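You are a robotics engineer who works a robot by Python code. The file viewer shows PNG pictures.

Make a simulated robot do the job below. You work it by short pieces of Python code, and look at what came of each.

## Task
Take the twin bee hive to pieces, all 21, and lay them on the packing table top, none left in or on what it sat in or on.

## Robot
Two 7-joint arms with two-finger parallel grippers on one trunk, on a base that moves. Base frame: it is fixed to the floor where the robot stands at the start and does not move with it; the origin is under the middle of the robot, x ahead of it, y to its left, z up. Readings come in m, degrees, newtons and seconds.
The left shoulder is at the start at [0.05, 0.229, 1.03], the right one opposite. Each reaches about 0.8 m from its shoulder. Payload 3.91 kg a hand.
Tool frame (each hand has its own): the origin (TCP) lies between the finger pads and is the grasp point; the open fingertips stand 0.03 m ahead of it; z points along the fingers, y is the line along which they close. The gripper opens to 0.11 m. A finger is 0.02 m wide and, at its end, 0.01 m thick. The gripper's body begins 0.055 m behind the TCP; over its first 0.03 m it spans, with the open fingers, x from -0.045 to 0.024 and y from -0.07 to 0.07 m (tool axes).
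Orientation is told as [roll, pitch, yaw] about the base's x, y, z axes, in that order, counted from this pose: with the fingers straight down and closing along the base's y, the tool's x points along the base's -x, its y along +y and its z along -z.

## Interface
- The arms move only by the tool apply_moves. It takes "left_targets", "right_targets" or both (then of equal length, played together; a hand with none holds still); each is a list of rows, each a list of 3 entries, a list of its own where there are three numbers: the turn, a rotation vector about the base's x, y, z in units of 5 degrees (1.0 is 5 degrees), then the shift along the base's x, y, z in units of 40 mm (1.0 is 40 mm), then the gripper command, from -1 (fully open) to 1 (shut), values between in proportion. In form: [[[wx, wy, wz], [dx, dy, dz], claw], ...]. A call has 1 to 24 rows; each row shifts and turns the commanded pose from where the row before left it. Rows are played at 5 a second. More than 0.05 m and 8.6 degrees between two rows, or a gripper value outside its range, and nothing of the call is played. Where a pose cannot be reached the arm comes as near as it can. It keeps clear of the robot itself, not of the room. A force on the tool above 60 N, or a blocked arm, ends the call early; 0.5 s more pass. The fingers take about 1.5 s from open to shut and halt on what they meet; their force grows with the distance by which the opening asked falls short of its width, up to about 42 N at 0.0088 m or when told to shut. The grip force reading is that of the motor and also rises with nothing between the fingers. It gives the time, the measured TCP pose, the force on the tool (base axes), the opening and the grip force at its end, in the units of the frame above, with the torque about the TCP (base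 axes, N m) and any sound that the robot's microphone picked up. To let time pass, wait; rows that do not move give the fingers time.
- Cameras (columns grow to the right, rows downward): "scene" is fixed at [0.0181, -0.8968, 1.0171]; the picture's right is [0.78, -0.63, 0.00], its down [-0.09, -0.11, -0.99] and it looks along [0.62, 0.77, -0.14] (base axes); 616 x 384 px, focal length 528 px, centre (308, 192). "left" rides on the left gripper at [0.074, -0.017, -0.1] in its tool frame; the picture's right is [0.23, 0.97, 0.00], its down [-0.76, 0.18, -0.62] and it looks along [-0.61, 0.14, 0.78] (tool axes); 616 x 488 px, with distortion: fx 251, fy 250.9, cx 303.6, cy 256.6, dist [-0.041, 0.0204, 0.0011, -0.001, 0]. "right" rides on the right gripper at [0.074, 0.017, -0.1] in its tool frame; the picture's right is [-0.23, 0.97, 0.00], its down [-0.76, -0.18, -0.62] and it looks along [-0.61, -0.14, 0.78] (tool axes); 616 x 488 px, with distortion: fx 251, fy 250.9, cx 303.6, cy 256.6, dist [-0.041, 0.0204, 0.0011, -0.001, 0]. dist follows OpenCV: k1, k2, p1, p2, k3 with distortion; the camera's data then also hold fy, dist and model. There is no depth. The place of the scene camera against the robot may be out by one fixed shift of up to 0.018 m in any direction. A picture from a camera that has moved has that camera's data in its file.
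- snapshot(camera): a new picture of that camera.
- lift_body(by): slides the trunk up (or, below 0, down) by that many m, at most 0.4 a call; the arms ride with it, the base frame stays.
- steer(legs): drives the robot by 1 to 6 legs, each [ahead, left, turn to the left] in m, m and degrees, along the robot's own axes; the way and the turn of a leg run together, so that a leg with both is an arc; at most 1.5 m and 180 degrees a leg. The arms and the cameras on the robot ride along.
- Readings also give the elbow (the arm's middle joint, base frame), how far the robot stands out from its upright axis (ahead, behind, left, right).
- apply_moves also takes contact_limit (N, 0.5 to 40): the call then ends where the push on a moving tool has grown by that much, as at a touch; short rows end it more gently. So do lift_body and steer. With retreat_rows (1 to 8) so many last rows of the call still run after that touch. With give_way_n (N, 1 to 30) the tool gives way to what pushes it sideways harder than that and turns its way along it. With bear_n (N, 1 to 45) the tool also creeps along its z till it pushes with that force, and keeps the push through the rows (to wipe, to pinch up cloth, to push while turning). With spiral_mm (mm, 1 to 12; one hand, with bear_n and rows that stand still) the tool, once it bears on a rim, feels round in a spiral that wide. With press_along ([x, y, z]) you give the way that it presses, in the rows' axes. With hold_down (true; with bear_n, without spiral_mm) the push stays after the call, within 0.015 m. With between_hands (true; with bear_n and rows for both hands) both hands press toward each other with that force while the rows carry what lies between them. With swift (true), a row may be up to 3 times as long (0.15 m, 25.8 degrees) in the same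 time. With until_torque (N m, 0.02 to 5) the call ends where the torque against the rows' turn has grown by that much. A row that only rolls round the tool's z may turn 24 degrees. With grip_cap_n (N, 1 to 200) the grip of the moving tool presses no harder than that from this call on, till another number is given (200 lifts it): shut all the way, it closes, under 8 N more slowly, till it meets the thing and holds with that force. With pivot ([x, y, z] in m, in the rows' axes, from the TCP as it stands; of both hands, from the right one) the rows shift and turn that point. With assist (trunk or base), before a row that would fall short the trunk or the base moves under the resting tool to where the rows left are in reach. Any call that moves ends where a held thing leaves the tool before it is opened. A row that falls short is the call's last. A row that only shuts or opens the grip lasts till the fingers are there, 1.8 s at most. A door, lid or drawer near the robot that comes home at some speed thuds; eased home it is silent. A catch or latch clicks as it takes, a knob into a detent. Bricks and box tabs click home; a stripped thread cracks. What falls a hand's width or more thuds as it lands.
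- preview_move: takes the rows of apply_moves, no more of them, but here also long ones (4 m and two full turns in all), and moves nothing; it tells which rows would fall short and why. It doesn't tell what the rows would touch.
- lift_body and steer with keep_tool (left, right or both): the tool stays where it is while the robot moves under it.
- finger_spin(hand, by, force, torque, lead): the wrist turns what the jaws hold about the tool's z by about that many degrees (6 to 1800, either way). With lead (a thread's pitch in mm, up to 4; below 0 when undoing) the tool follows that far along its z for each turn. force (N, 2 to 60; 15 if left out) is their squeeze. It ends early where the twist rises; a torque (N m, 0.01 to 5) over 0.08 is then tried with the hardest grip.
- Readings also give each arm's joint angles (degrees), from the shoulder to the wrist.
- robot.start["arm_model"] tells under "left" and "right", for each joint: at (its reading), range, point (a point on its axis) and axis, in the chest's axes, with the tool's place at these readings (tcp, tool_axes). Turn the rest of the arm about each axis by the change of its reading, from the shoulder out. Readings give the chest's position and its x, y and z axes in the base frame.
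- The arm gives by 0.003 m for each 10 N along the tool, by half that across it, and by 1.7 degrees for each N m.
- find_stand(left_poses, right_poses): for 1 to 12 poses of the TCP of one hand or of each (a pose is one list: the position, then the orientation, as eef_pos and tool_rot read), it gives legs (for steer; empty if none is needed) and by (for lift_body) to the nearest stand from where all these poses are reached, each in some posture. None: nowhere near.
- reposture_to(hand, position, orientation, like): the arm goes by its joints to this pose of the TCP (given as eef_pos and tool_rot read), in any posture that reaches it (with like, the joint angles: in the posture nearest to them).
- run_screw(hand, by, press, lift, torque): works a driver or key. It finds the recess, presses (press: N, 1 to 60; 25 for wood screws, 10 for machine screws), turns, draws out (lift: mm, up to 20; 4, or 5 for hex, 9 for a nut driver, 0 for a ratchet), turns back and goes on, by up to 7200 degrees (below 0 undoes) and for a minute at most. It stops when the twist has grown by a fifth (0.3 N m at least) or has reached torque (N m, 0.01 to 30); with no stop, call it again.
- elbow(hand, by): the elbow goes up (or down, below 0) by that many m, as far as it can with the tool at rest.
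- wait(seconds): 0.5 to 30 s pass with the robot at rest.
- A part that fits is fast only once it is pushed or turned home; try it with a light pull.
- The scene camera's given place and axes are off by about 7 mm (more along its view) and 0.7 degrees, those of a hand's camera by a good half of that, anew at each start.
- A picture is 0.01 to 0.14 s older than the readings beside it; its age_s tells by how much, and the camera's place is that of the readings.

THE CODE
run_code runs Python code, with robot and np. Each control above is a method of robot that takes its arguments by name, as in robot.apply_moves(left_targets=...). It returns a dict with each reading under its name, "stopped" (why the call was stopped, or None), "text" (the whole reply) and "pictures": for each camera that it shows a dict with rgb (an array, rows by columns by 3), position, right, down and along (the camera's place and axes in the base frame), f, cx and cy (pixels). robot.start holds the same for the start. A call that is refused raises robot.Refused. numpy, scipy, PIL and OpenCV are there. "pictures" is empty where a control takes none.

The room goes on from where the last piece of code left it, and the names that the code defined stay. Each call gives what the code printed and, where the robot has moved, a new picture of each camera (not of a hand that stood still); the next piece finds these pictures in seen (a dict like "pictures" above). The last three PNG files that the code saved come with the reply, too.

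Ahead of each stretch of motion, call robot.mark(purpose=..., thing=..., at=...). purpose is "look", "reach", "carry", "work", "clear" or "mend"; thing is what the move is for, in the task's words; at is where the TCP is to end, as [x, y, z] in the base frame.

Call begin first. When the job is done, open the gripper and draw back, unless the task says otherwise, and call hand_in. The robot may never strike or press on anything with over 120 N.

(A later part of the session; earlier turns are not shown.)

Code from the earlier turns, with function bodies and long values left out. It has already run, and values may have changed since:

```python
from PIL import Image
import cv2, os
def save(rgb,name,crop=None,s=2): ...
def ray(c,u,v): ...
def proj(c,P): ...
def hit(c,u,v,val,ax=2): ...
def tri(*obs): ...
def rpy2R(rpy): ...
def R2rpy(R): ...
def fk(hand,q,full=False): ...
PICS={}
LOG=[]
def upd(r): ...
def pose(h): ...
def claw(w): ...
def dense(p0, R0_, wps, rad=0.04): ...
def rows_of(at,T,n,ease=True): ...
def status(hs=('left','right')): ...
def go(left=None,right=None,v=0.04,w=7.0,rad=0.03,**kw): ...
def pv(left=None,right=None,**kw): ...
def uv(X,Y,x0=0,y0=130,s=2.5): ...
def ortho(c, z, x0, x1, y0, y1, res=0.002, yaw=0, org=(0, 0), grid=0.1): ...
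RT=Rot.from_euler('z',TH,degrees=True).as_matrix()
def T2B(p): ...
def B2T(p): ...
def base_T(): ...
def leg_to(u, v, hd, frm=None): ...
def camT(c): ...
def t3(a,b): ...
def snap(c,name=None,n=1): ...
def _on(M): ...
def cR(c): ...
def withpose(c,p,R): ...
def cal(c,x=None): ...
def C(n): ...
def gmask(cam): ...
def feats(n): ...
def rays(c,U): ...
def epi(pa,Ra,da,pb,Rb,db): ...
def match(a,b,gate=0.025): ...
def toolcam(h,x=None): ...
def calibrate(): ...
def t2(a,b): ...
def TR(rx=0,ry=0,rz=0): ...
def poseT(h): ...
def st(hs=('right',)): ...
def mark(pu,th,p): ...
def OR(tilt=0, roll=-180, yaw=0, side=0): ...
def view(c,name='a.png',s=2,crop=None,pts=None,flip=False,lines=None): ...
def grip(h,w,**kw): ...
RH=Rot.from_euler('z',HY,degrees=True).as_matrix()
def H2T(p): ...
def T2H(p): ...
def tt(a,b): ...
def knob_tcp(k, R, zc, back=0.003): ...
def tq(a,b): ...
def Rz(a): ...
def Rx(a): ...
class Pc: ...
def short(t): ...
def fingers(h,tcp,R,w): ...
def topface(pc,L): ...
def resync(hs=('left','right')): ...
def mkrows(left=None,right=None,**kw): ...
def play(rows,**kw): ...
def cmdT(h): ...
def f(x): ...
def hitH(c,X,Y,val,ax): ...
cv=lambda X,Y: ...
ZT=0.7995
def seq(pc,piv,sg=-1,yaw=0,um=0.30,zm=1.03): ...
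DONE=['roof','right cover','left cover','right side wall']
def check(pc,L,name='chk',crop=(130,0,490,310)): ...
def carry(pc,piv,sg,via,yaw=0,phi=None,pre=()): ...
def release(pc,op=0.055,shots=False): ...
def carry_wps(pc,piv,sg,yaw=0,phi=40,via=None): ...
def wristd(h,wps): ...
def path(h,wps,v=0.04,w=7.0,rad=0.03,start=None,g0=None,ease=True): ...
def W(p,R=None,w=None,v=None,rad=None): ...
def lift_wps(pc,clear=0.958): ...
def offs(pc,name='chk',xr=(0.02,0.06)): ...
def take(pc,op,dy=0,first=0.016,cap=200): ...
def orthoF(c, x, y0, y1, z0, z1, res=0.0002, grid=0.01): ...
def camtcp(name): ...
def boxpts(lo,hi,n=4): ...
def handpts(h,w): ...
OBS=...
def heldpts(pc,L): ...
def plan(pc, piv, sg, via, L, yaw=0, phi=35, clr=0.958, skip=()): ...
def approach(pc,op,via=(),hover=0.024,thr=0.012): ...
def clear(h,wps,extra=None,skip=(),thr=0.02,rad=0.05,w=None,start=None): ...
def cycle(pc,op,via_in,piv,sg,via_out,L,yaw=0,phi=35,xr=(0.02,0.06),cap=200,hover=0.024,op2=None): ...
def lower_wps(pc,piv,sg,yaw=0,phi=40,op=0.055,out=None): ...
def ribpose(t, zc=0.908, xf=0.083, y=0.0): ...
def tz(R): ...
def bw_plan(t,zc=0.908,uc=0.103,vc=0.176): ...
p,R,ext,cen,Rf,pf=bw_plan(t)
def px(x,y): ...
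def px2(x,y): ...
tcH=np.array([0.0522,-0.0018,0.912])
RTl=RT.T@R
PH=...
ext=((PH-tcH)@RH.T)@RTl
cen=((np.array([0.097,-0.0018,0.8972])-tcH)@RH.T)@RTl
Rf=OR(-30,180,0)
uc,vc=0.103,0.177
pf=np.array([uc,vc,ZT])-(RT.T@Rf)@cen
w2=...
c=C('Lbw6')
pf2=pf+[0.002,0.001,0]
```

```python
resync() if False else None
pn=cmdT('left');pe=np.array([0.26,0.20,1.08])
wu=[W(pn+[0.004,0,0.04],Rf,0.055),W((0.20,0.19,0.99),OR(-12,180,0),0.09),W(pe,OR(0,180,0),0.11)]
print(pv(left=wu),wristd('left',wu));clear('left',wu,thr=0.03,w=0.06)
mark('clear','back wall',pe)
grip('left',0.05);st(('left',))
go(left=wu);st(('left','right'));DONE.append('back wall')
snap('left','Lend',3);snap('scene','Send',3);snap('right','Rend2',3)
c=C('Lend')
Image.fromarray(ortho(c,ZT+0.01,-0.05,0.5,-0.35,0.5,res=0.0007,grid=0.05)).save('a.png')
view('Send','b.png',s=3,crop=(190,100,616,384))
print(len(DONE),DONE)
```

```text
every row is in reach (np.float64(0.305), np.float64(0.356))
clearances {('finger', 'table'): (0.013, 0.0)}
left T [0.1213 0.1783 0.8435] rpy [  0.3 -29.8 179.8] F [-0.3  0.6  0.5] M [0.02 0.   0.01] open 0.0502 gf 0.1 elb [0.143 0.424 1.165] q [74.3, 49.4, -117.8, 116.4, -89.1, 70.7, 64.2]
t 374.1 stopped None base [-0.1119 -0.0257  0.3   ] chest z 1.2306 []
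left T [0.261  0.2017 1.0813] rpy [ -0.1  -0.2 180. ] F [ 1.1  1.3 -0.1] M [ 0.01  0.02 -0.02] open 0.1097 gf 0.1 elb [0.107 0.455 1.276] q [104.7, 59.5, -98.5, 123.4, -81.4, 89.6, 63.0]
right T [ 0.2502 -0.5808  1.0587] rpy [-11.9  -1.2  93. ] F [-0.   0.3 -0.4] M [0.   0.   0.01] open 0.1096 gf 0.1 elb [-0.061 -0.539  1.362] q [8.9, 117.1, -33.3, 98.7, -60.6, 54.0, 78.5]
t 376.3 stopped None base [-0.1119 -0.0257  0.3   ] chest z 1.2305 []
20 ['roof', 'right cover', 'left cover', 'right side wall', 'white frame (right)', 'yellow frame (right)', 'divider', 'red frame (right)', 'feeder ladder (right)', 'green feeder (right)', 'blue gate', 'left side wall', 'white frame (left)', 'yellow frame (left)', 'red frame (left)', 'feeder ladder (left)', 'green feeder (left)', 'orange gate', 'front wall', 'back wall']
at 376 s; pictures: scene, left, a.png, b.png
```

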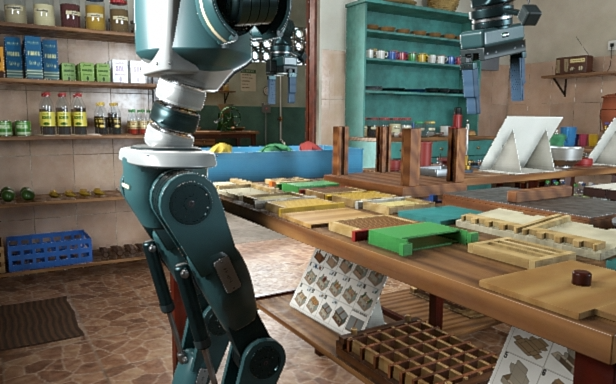

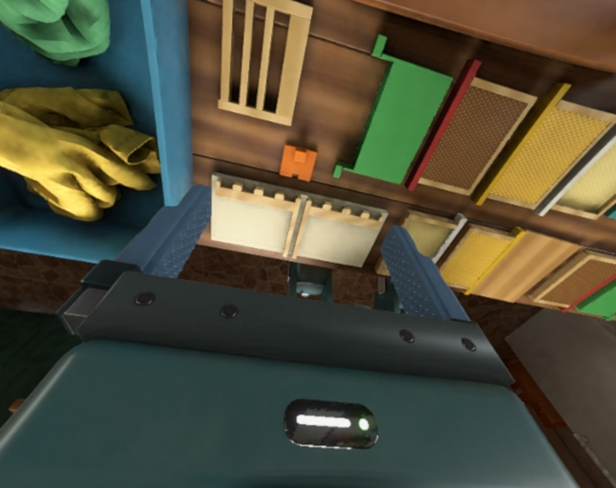

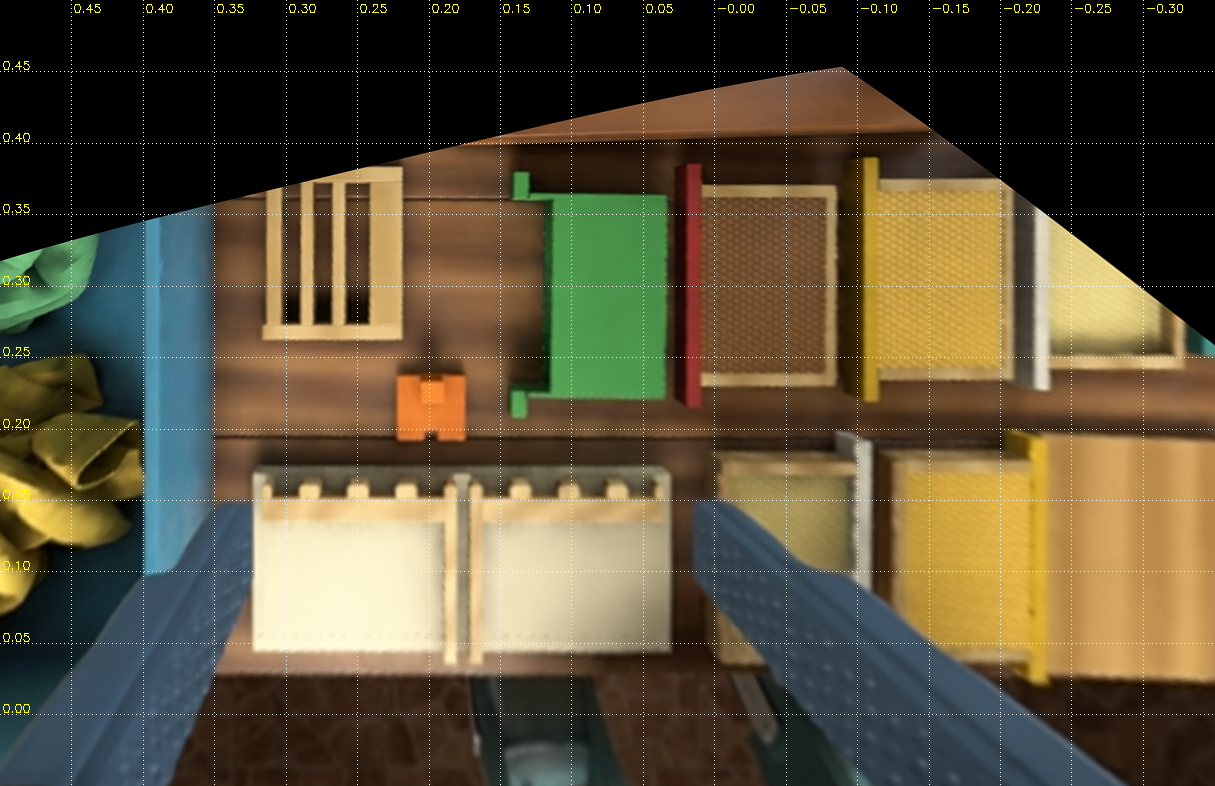

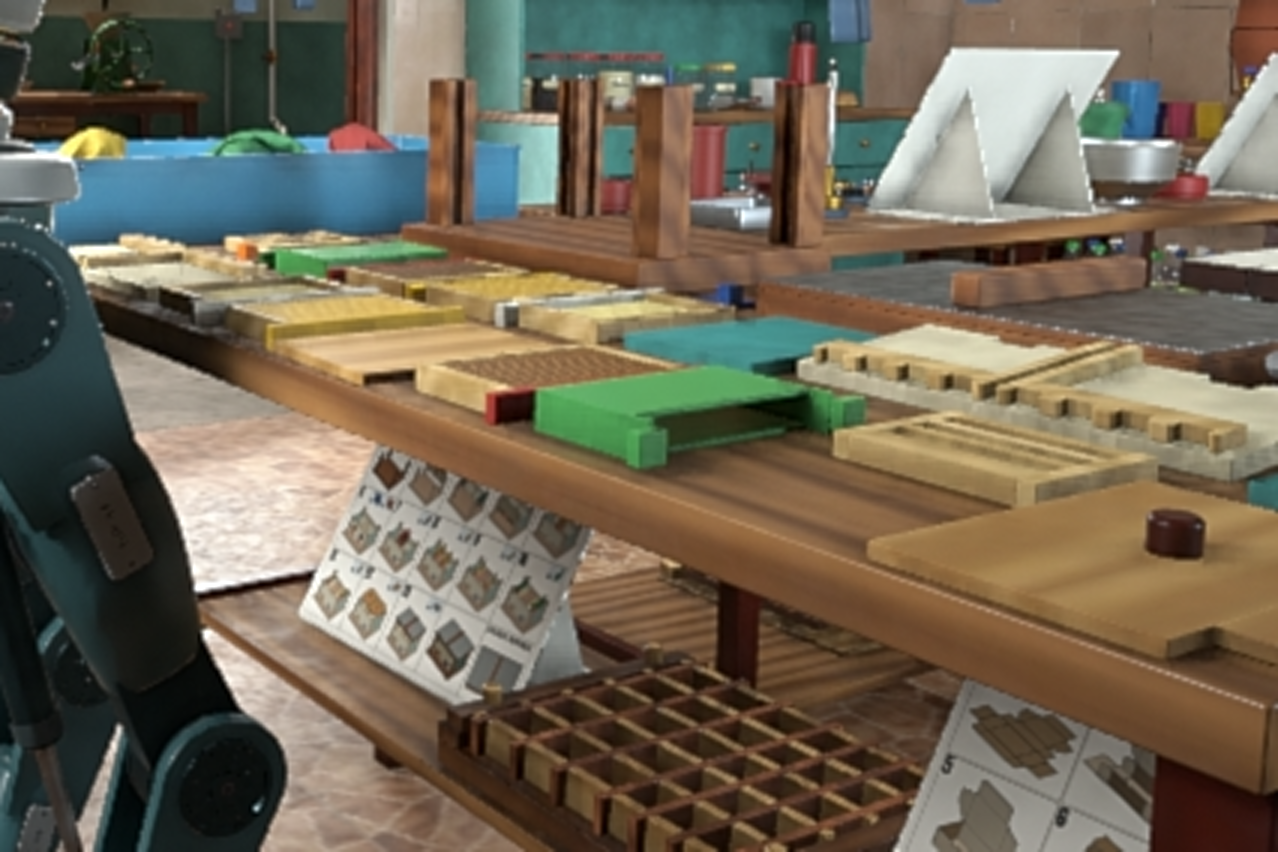

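```python
snap('scene','Savg',12)
c=C('Savg')
src=np.float32([[318,238],[396,265],[362,345],[289,303]]);dst=np.float32([[0,0],[1200,0],[1200,850],[0,850]])
Hm=cv2.getPerspectiveTransform(src,dst)
im=cv2.warpPerspective(np.ascontiguousarray(c['rgb']),Hm,(1200,850),flags=cv2.INTER_LANCZOS4)
Image.fromarray(im).save('a.png')
view('Savg','b.png',s=7,crop=(315,115,485,215))
print(list(PICS.keys()))
```

```text
['L1', 'R1', 'L2', 'R2', 'S2', 'L0', 'R0', 'L3', 'R3', 'R4', 'R5', 'L5', 'S5', 'R6', 'L7', 'R7', 'L8', 'L9', 'L10', 'R10', 'L11', 'R12', 'L12', 'S13', 'L13', 'R14', 'R15', 'R16', 'R17', 'chk', 'S18', 'r1', 'r2', 'Rlay5', 'Rlay6', 'S19', 'r0', 'Rlay7', 'Rlay8', 'S20', 'R20', 'Rlay9', 'tmp', 'Rlay10', 'R21', 'R22', 'R23', 'R24', 'Llay12', 'R25', 'Llay13', 'Llay14', 'Llay15', 'Llay16', 'Llay17', 'L31', 'L32', 'L33', 'R34', 'L34', 'S35', 'R35', 'R36', 'Rlay19', 'S_fw', 'Rend', 'Lbw1', 'Lbw2', 'Lbw3', 'Lbw4', 'Lbw5', 'S_bw5', 'Lbw6', 'S_bw6', 'Lbw7', 'Lend', 'Send', 'Rend2', 'Savg']
at 376 s; pictures: a.png, b.png
```

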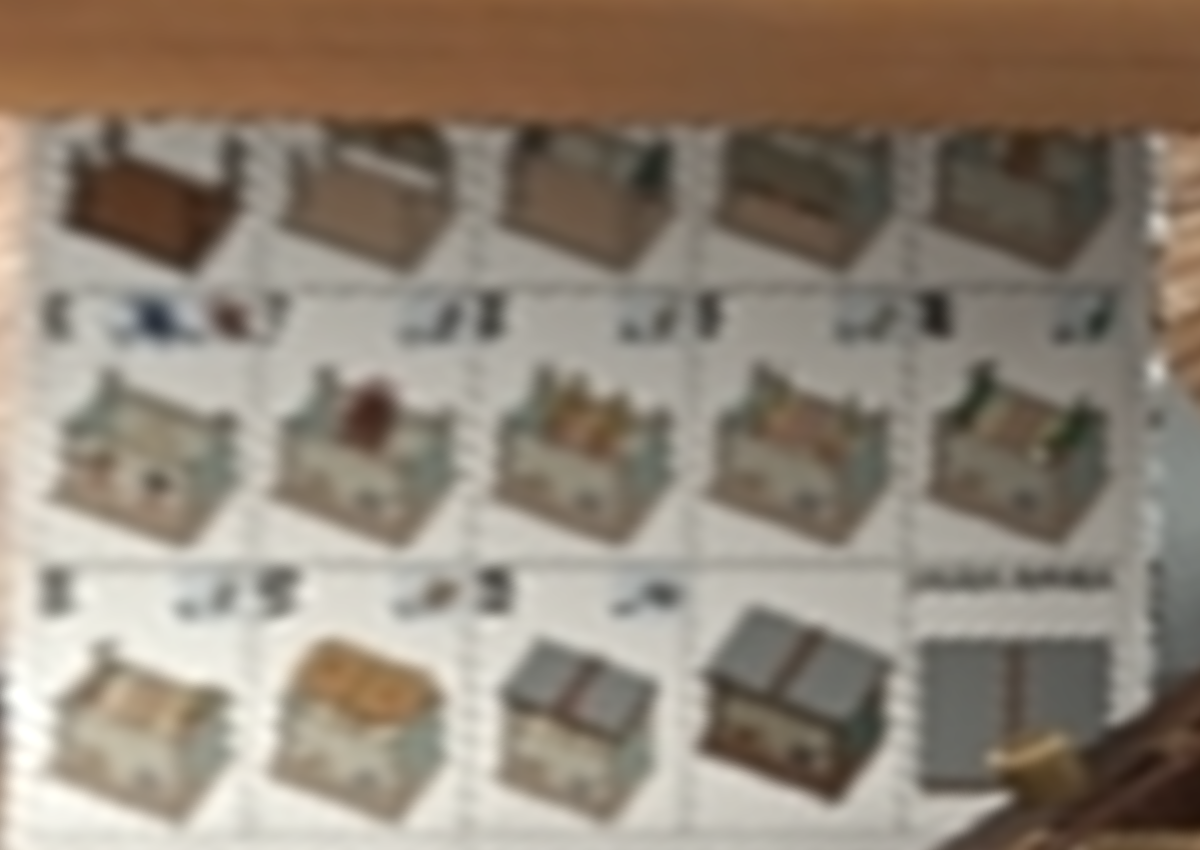

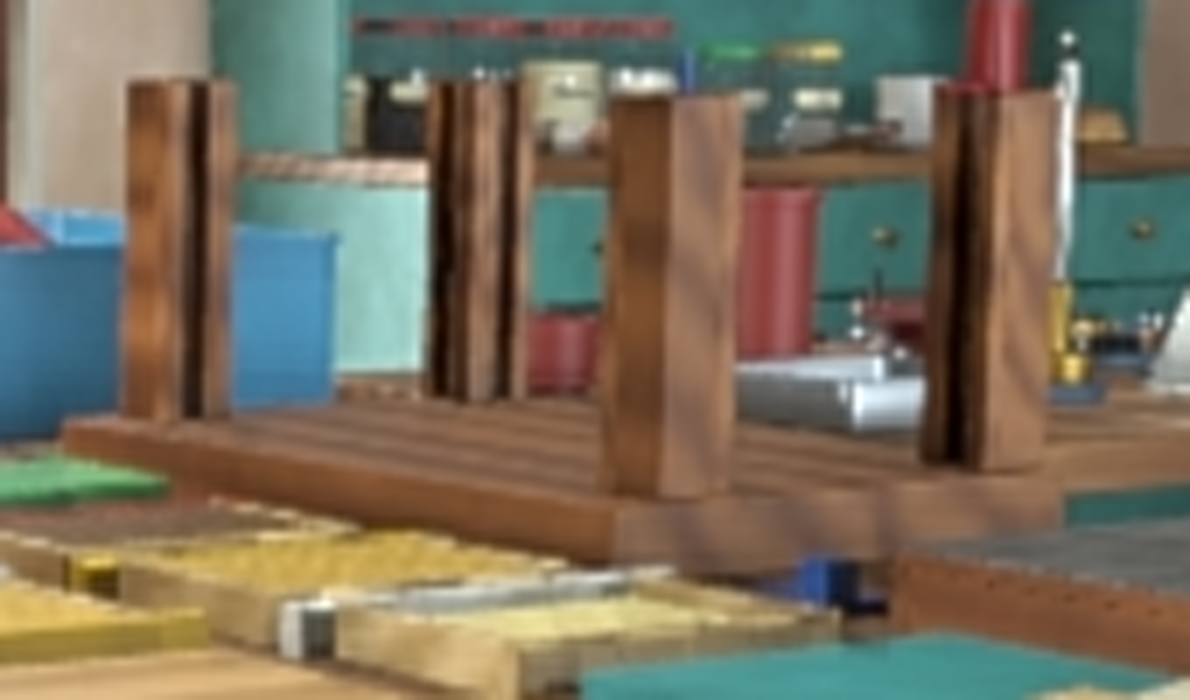

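```python
view('Savg','a.png',s=8,crop=(265,185,425,265))
view('Savg','b.png',s=7,crop=(440,195,616,330))
c1=C('Lend');c2=C('Rend2')
im1=ortho(c1,ZT+0.008,-0.02,0.45,-0.65,0.05,res=0.0008,grid=0.05)
im2=ortho(c2,ZT+0.008,-0.02,0.50,-0.80,-0.10,res=0.0008,grid=0.05)
Image.fromarray(np.vstack([im1,im2])).save('c.png')
```

```text
at 376 s; pictures: a.png, b.png, c.png
```

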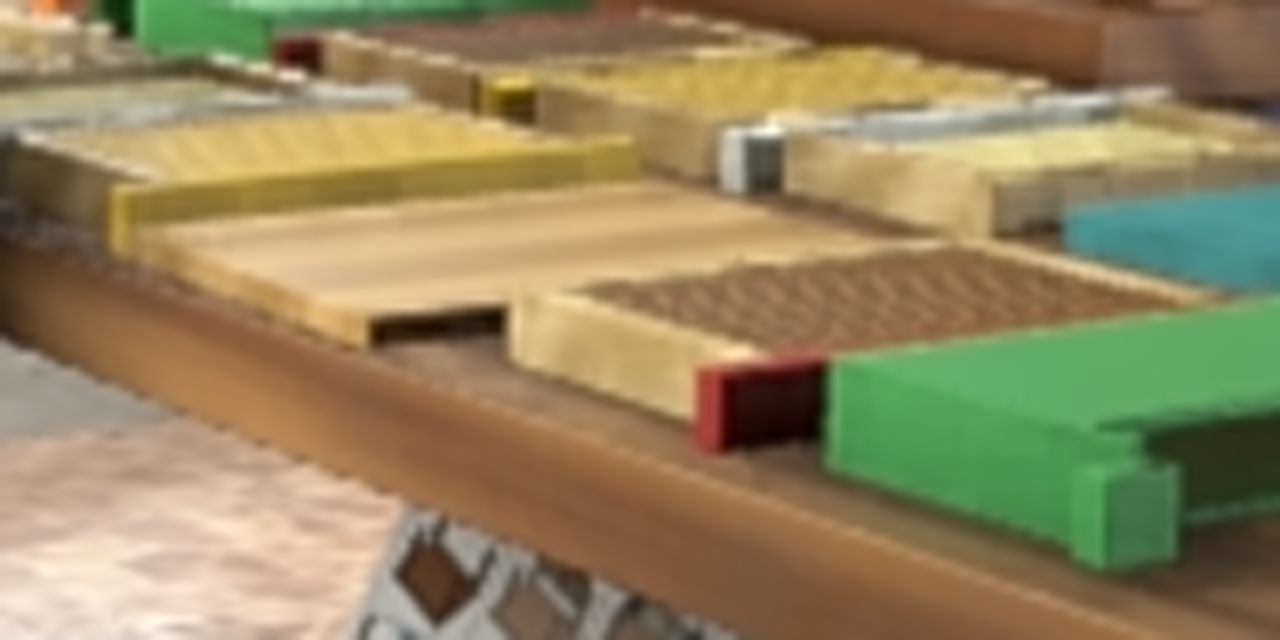

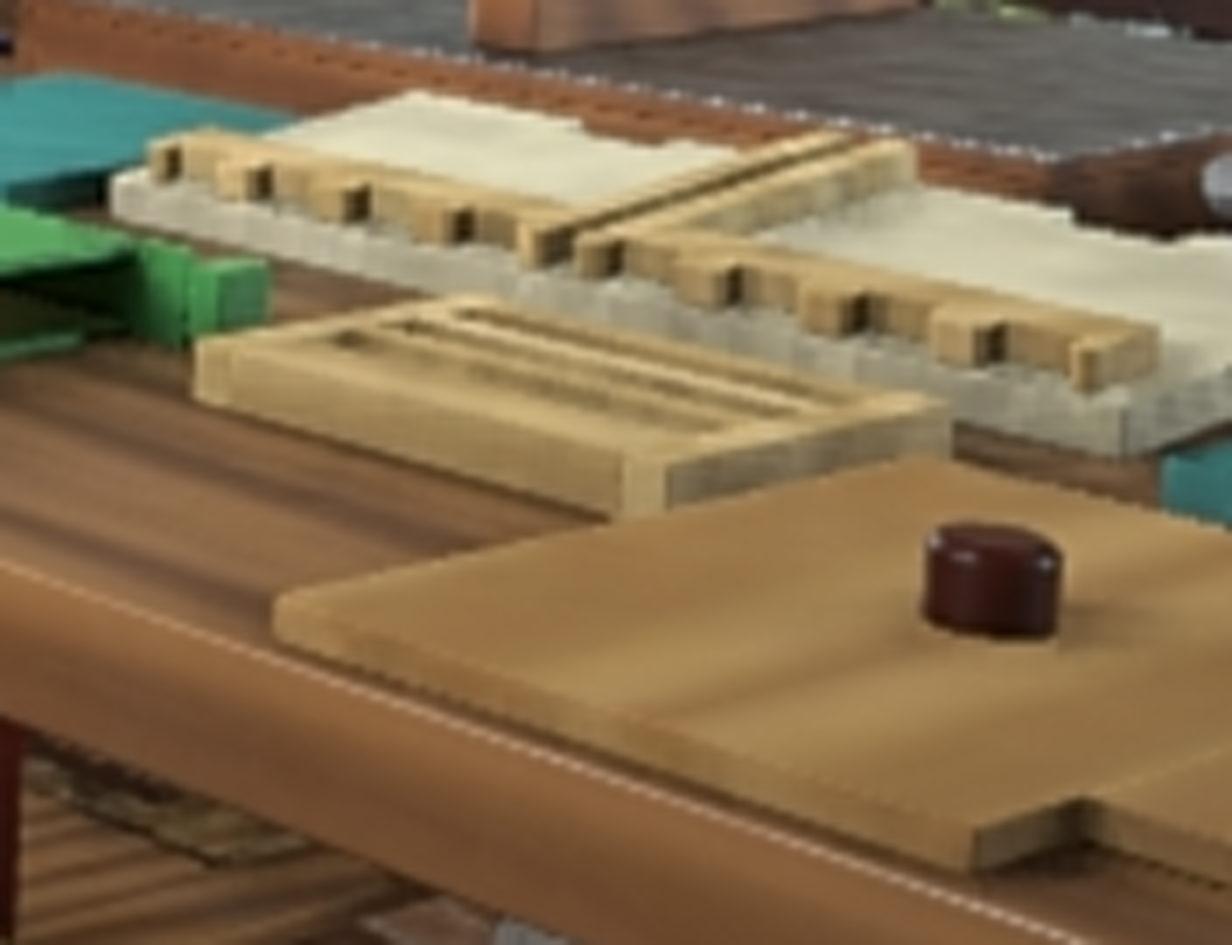

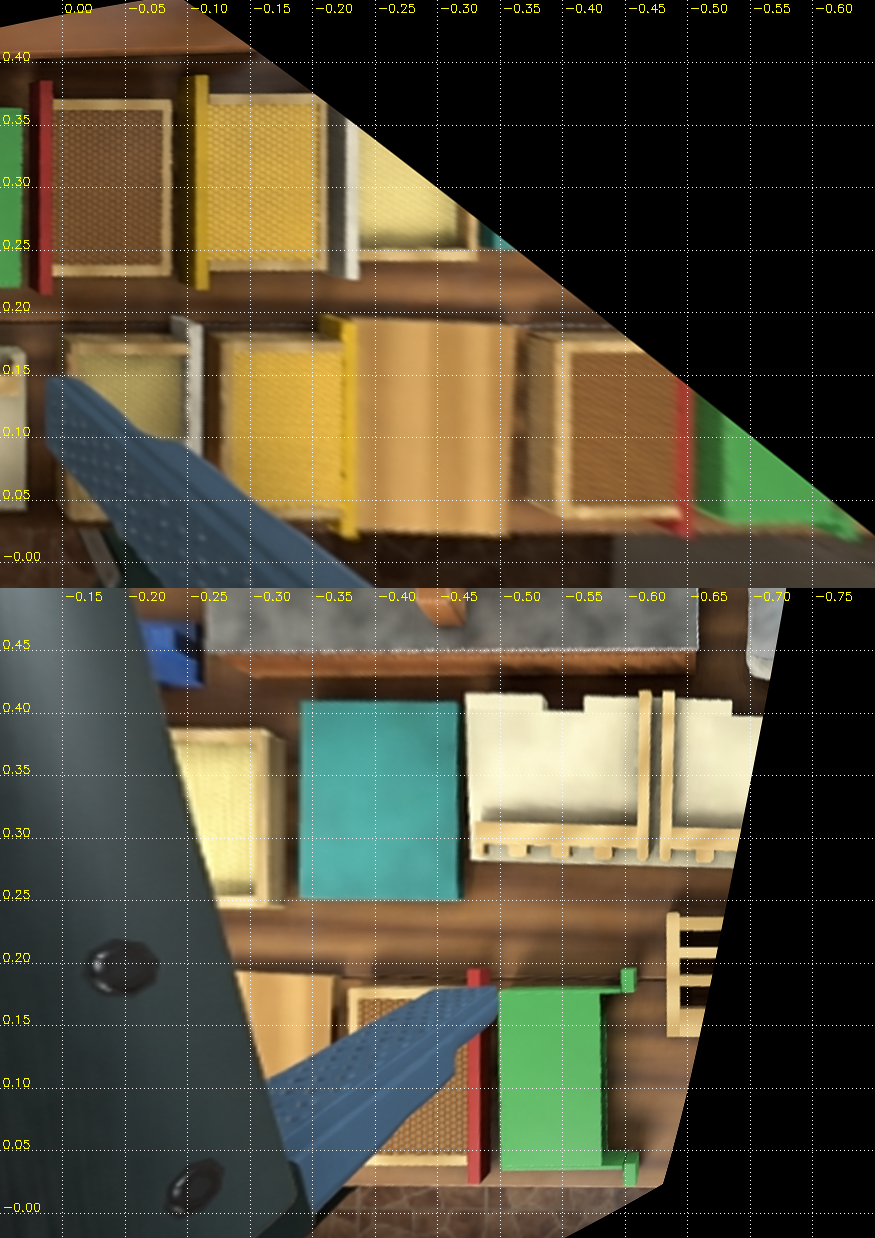

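```python
import re
for i,t_ in enumerate(LOG):
    for l in t_.splitlines():
        if re.search('sound|thud|click|crack|heard|microphone',l,re.I): print(i,l)
print(len(LOG)); print(LOG[-1])
view('Lbw1','a.png',s=2,crop=(0,0,616,340))
```

```text
176
time: 376.3
left_eef_pos: [0.9488, 0.3834, 1.0813]
left_tool_rot: [-0.1, -0.2, 172.6]
left_wrist_force: [1.3, 1.1, -0.1]
left_torque: [0.01, 0.02, -0.02]
left_opening: 0.1097
left_finger_force: 0.1
left_joint angles: [104.7, 59.5, -98.5, 123.4, -81.4, 89.6, 63.0]
left_elbow: [0.8289, 0.6542, 1.2757]
right_eef_pos: [0.8373, -0.3912, 1.0587]
right_tool_rot: [-11.9, -1.2, 85.6]
right_wrist_force: [0.0, 0.3, -0.4]
right_torque: [0.0, 0.0, 0.01]
right_opening: 0.1096
right_finger_force: 0.1
right_joint angles: [8.9, 117.1, -33.3, 98.7, -60.6, 54.0, 78.5]
right_elbow: [0.5341, -0.3097, 1.3615]
left joints allow a turn about the tool's z of: [230.0, -110.0]
trunk travel left (down, up): [-0.45, 0.053]
robot x, y, heading: [0.5497, 0.2059, -7.1]
stands out: [0.473, 0.295, 0.548, 0.661]
chest position: [0.5508, 0.2021, 1.2305]
chest axes: [[0.9924, -0.1227, 0.0], [0.1227, 0.9924, -0.0001], [0.0, 0.0001, 1.0]]
stops so far: 1
at 376 s; pictures: a.png
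```

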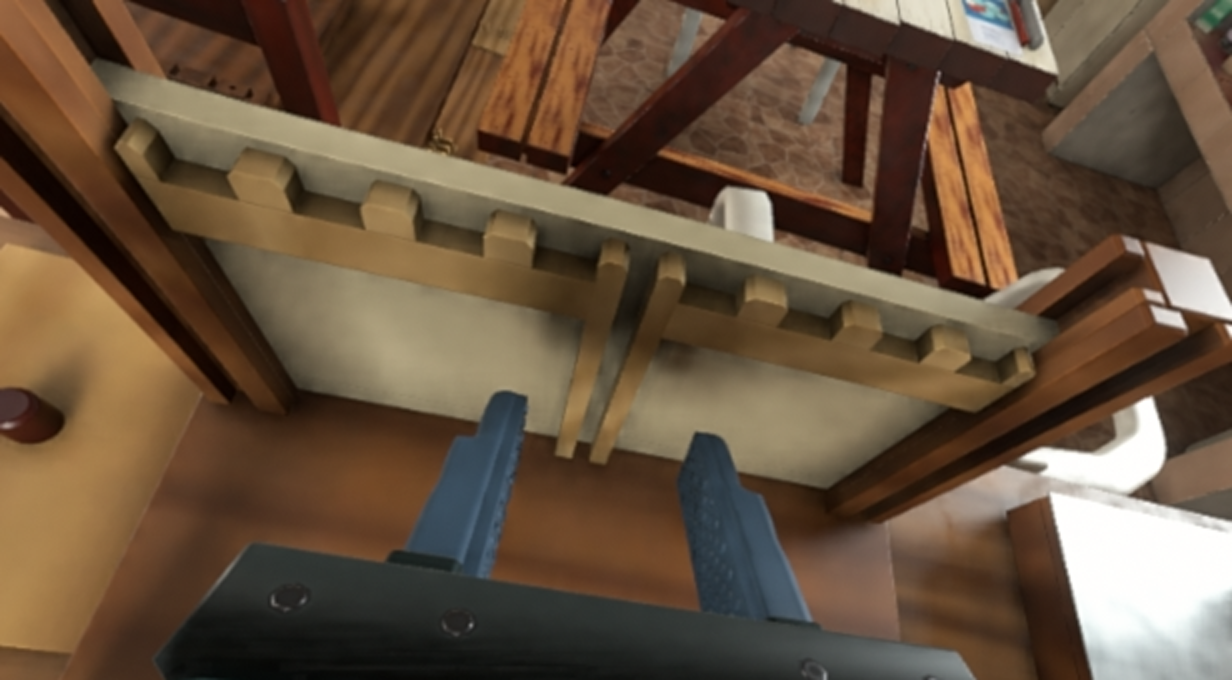

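Request:
hand_in()

```text
Handed in.
```

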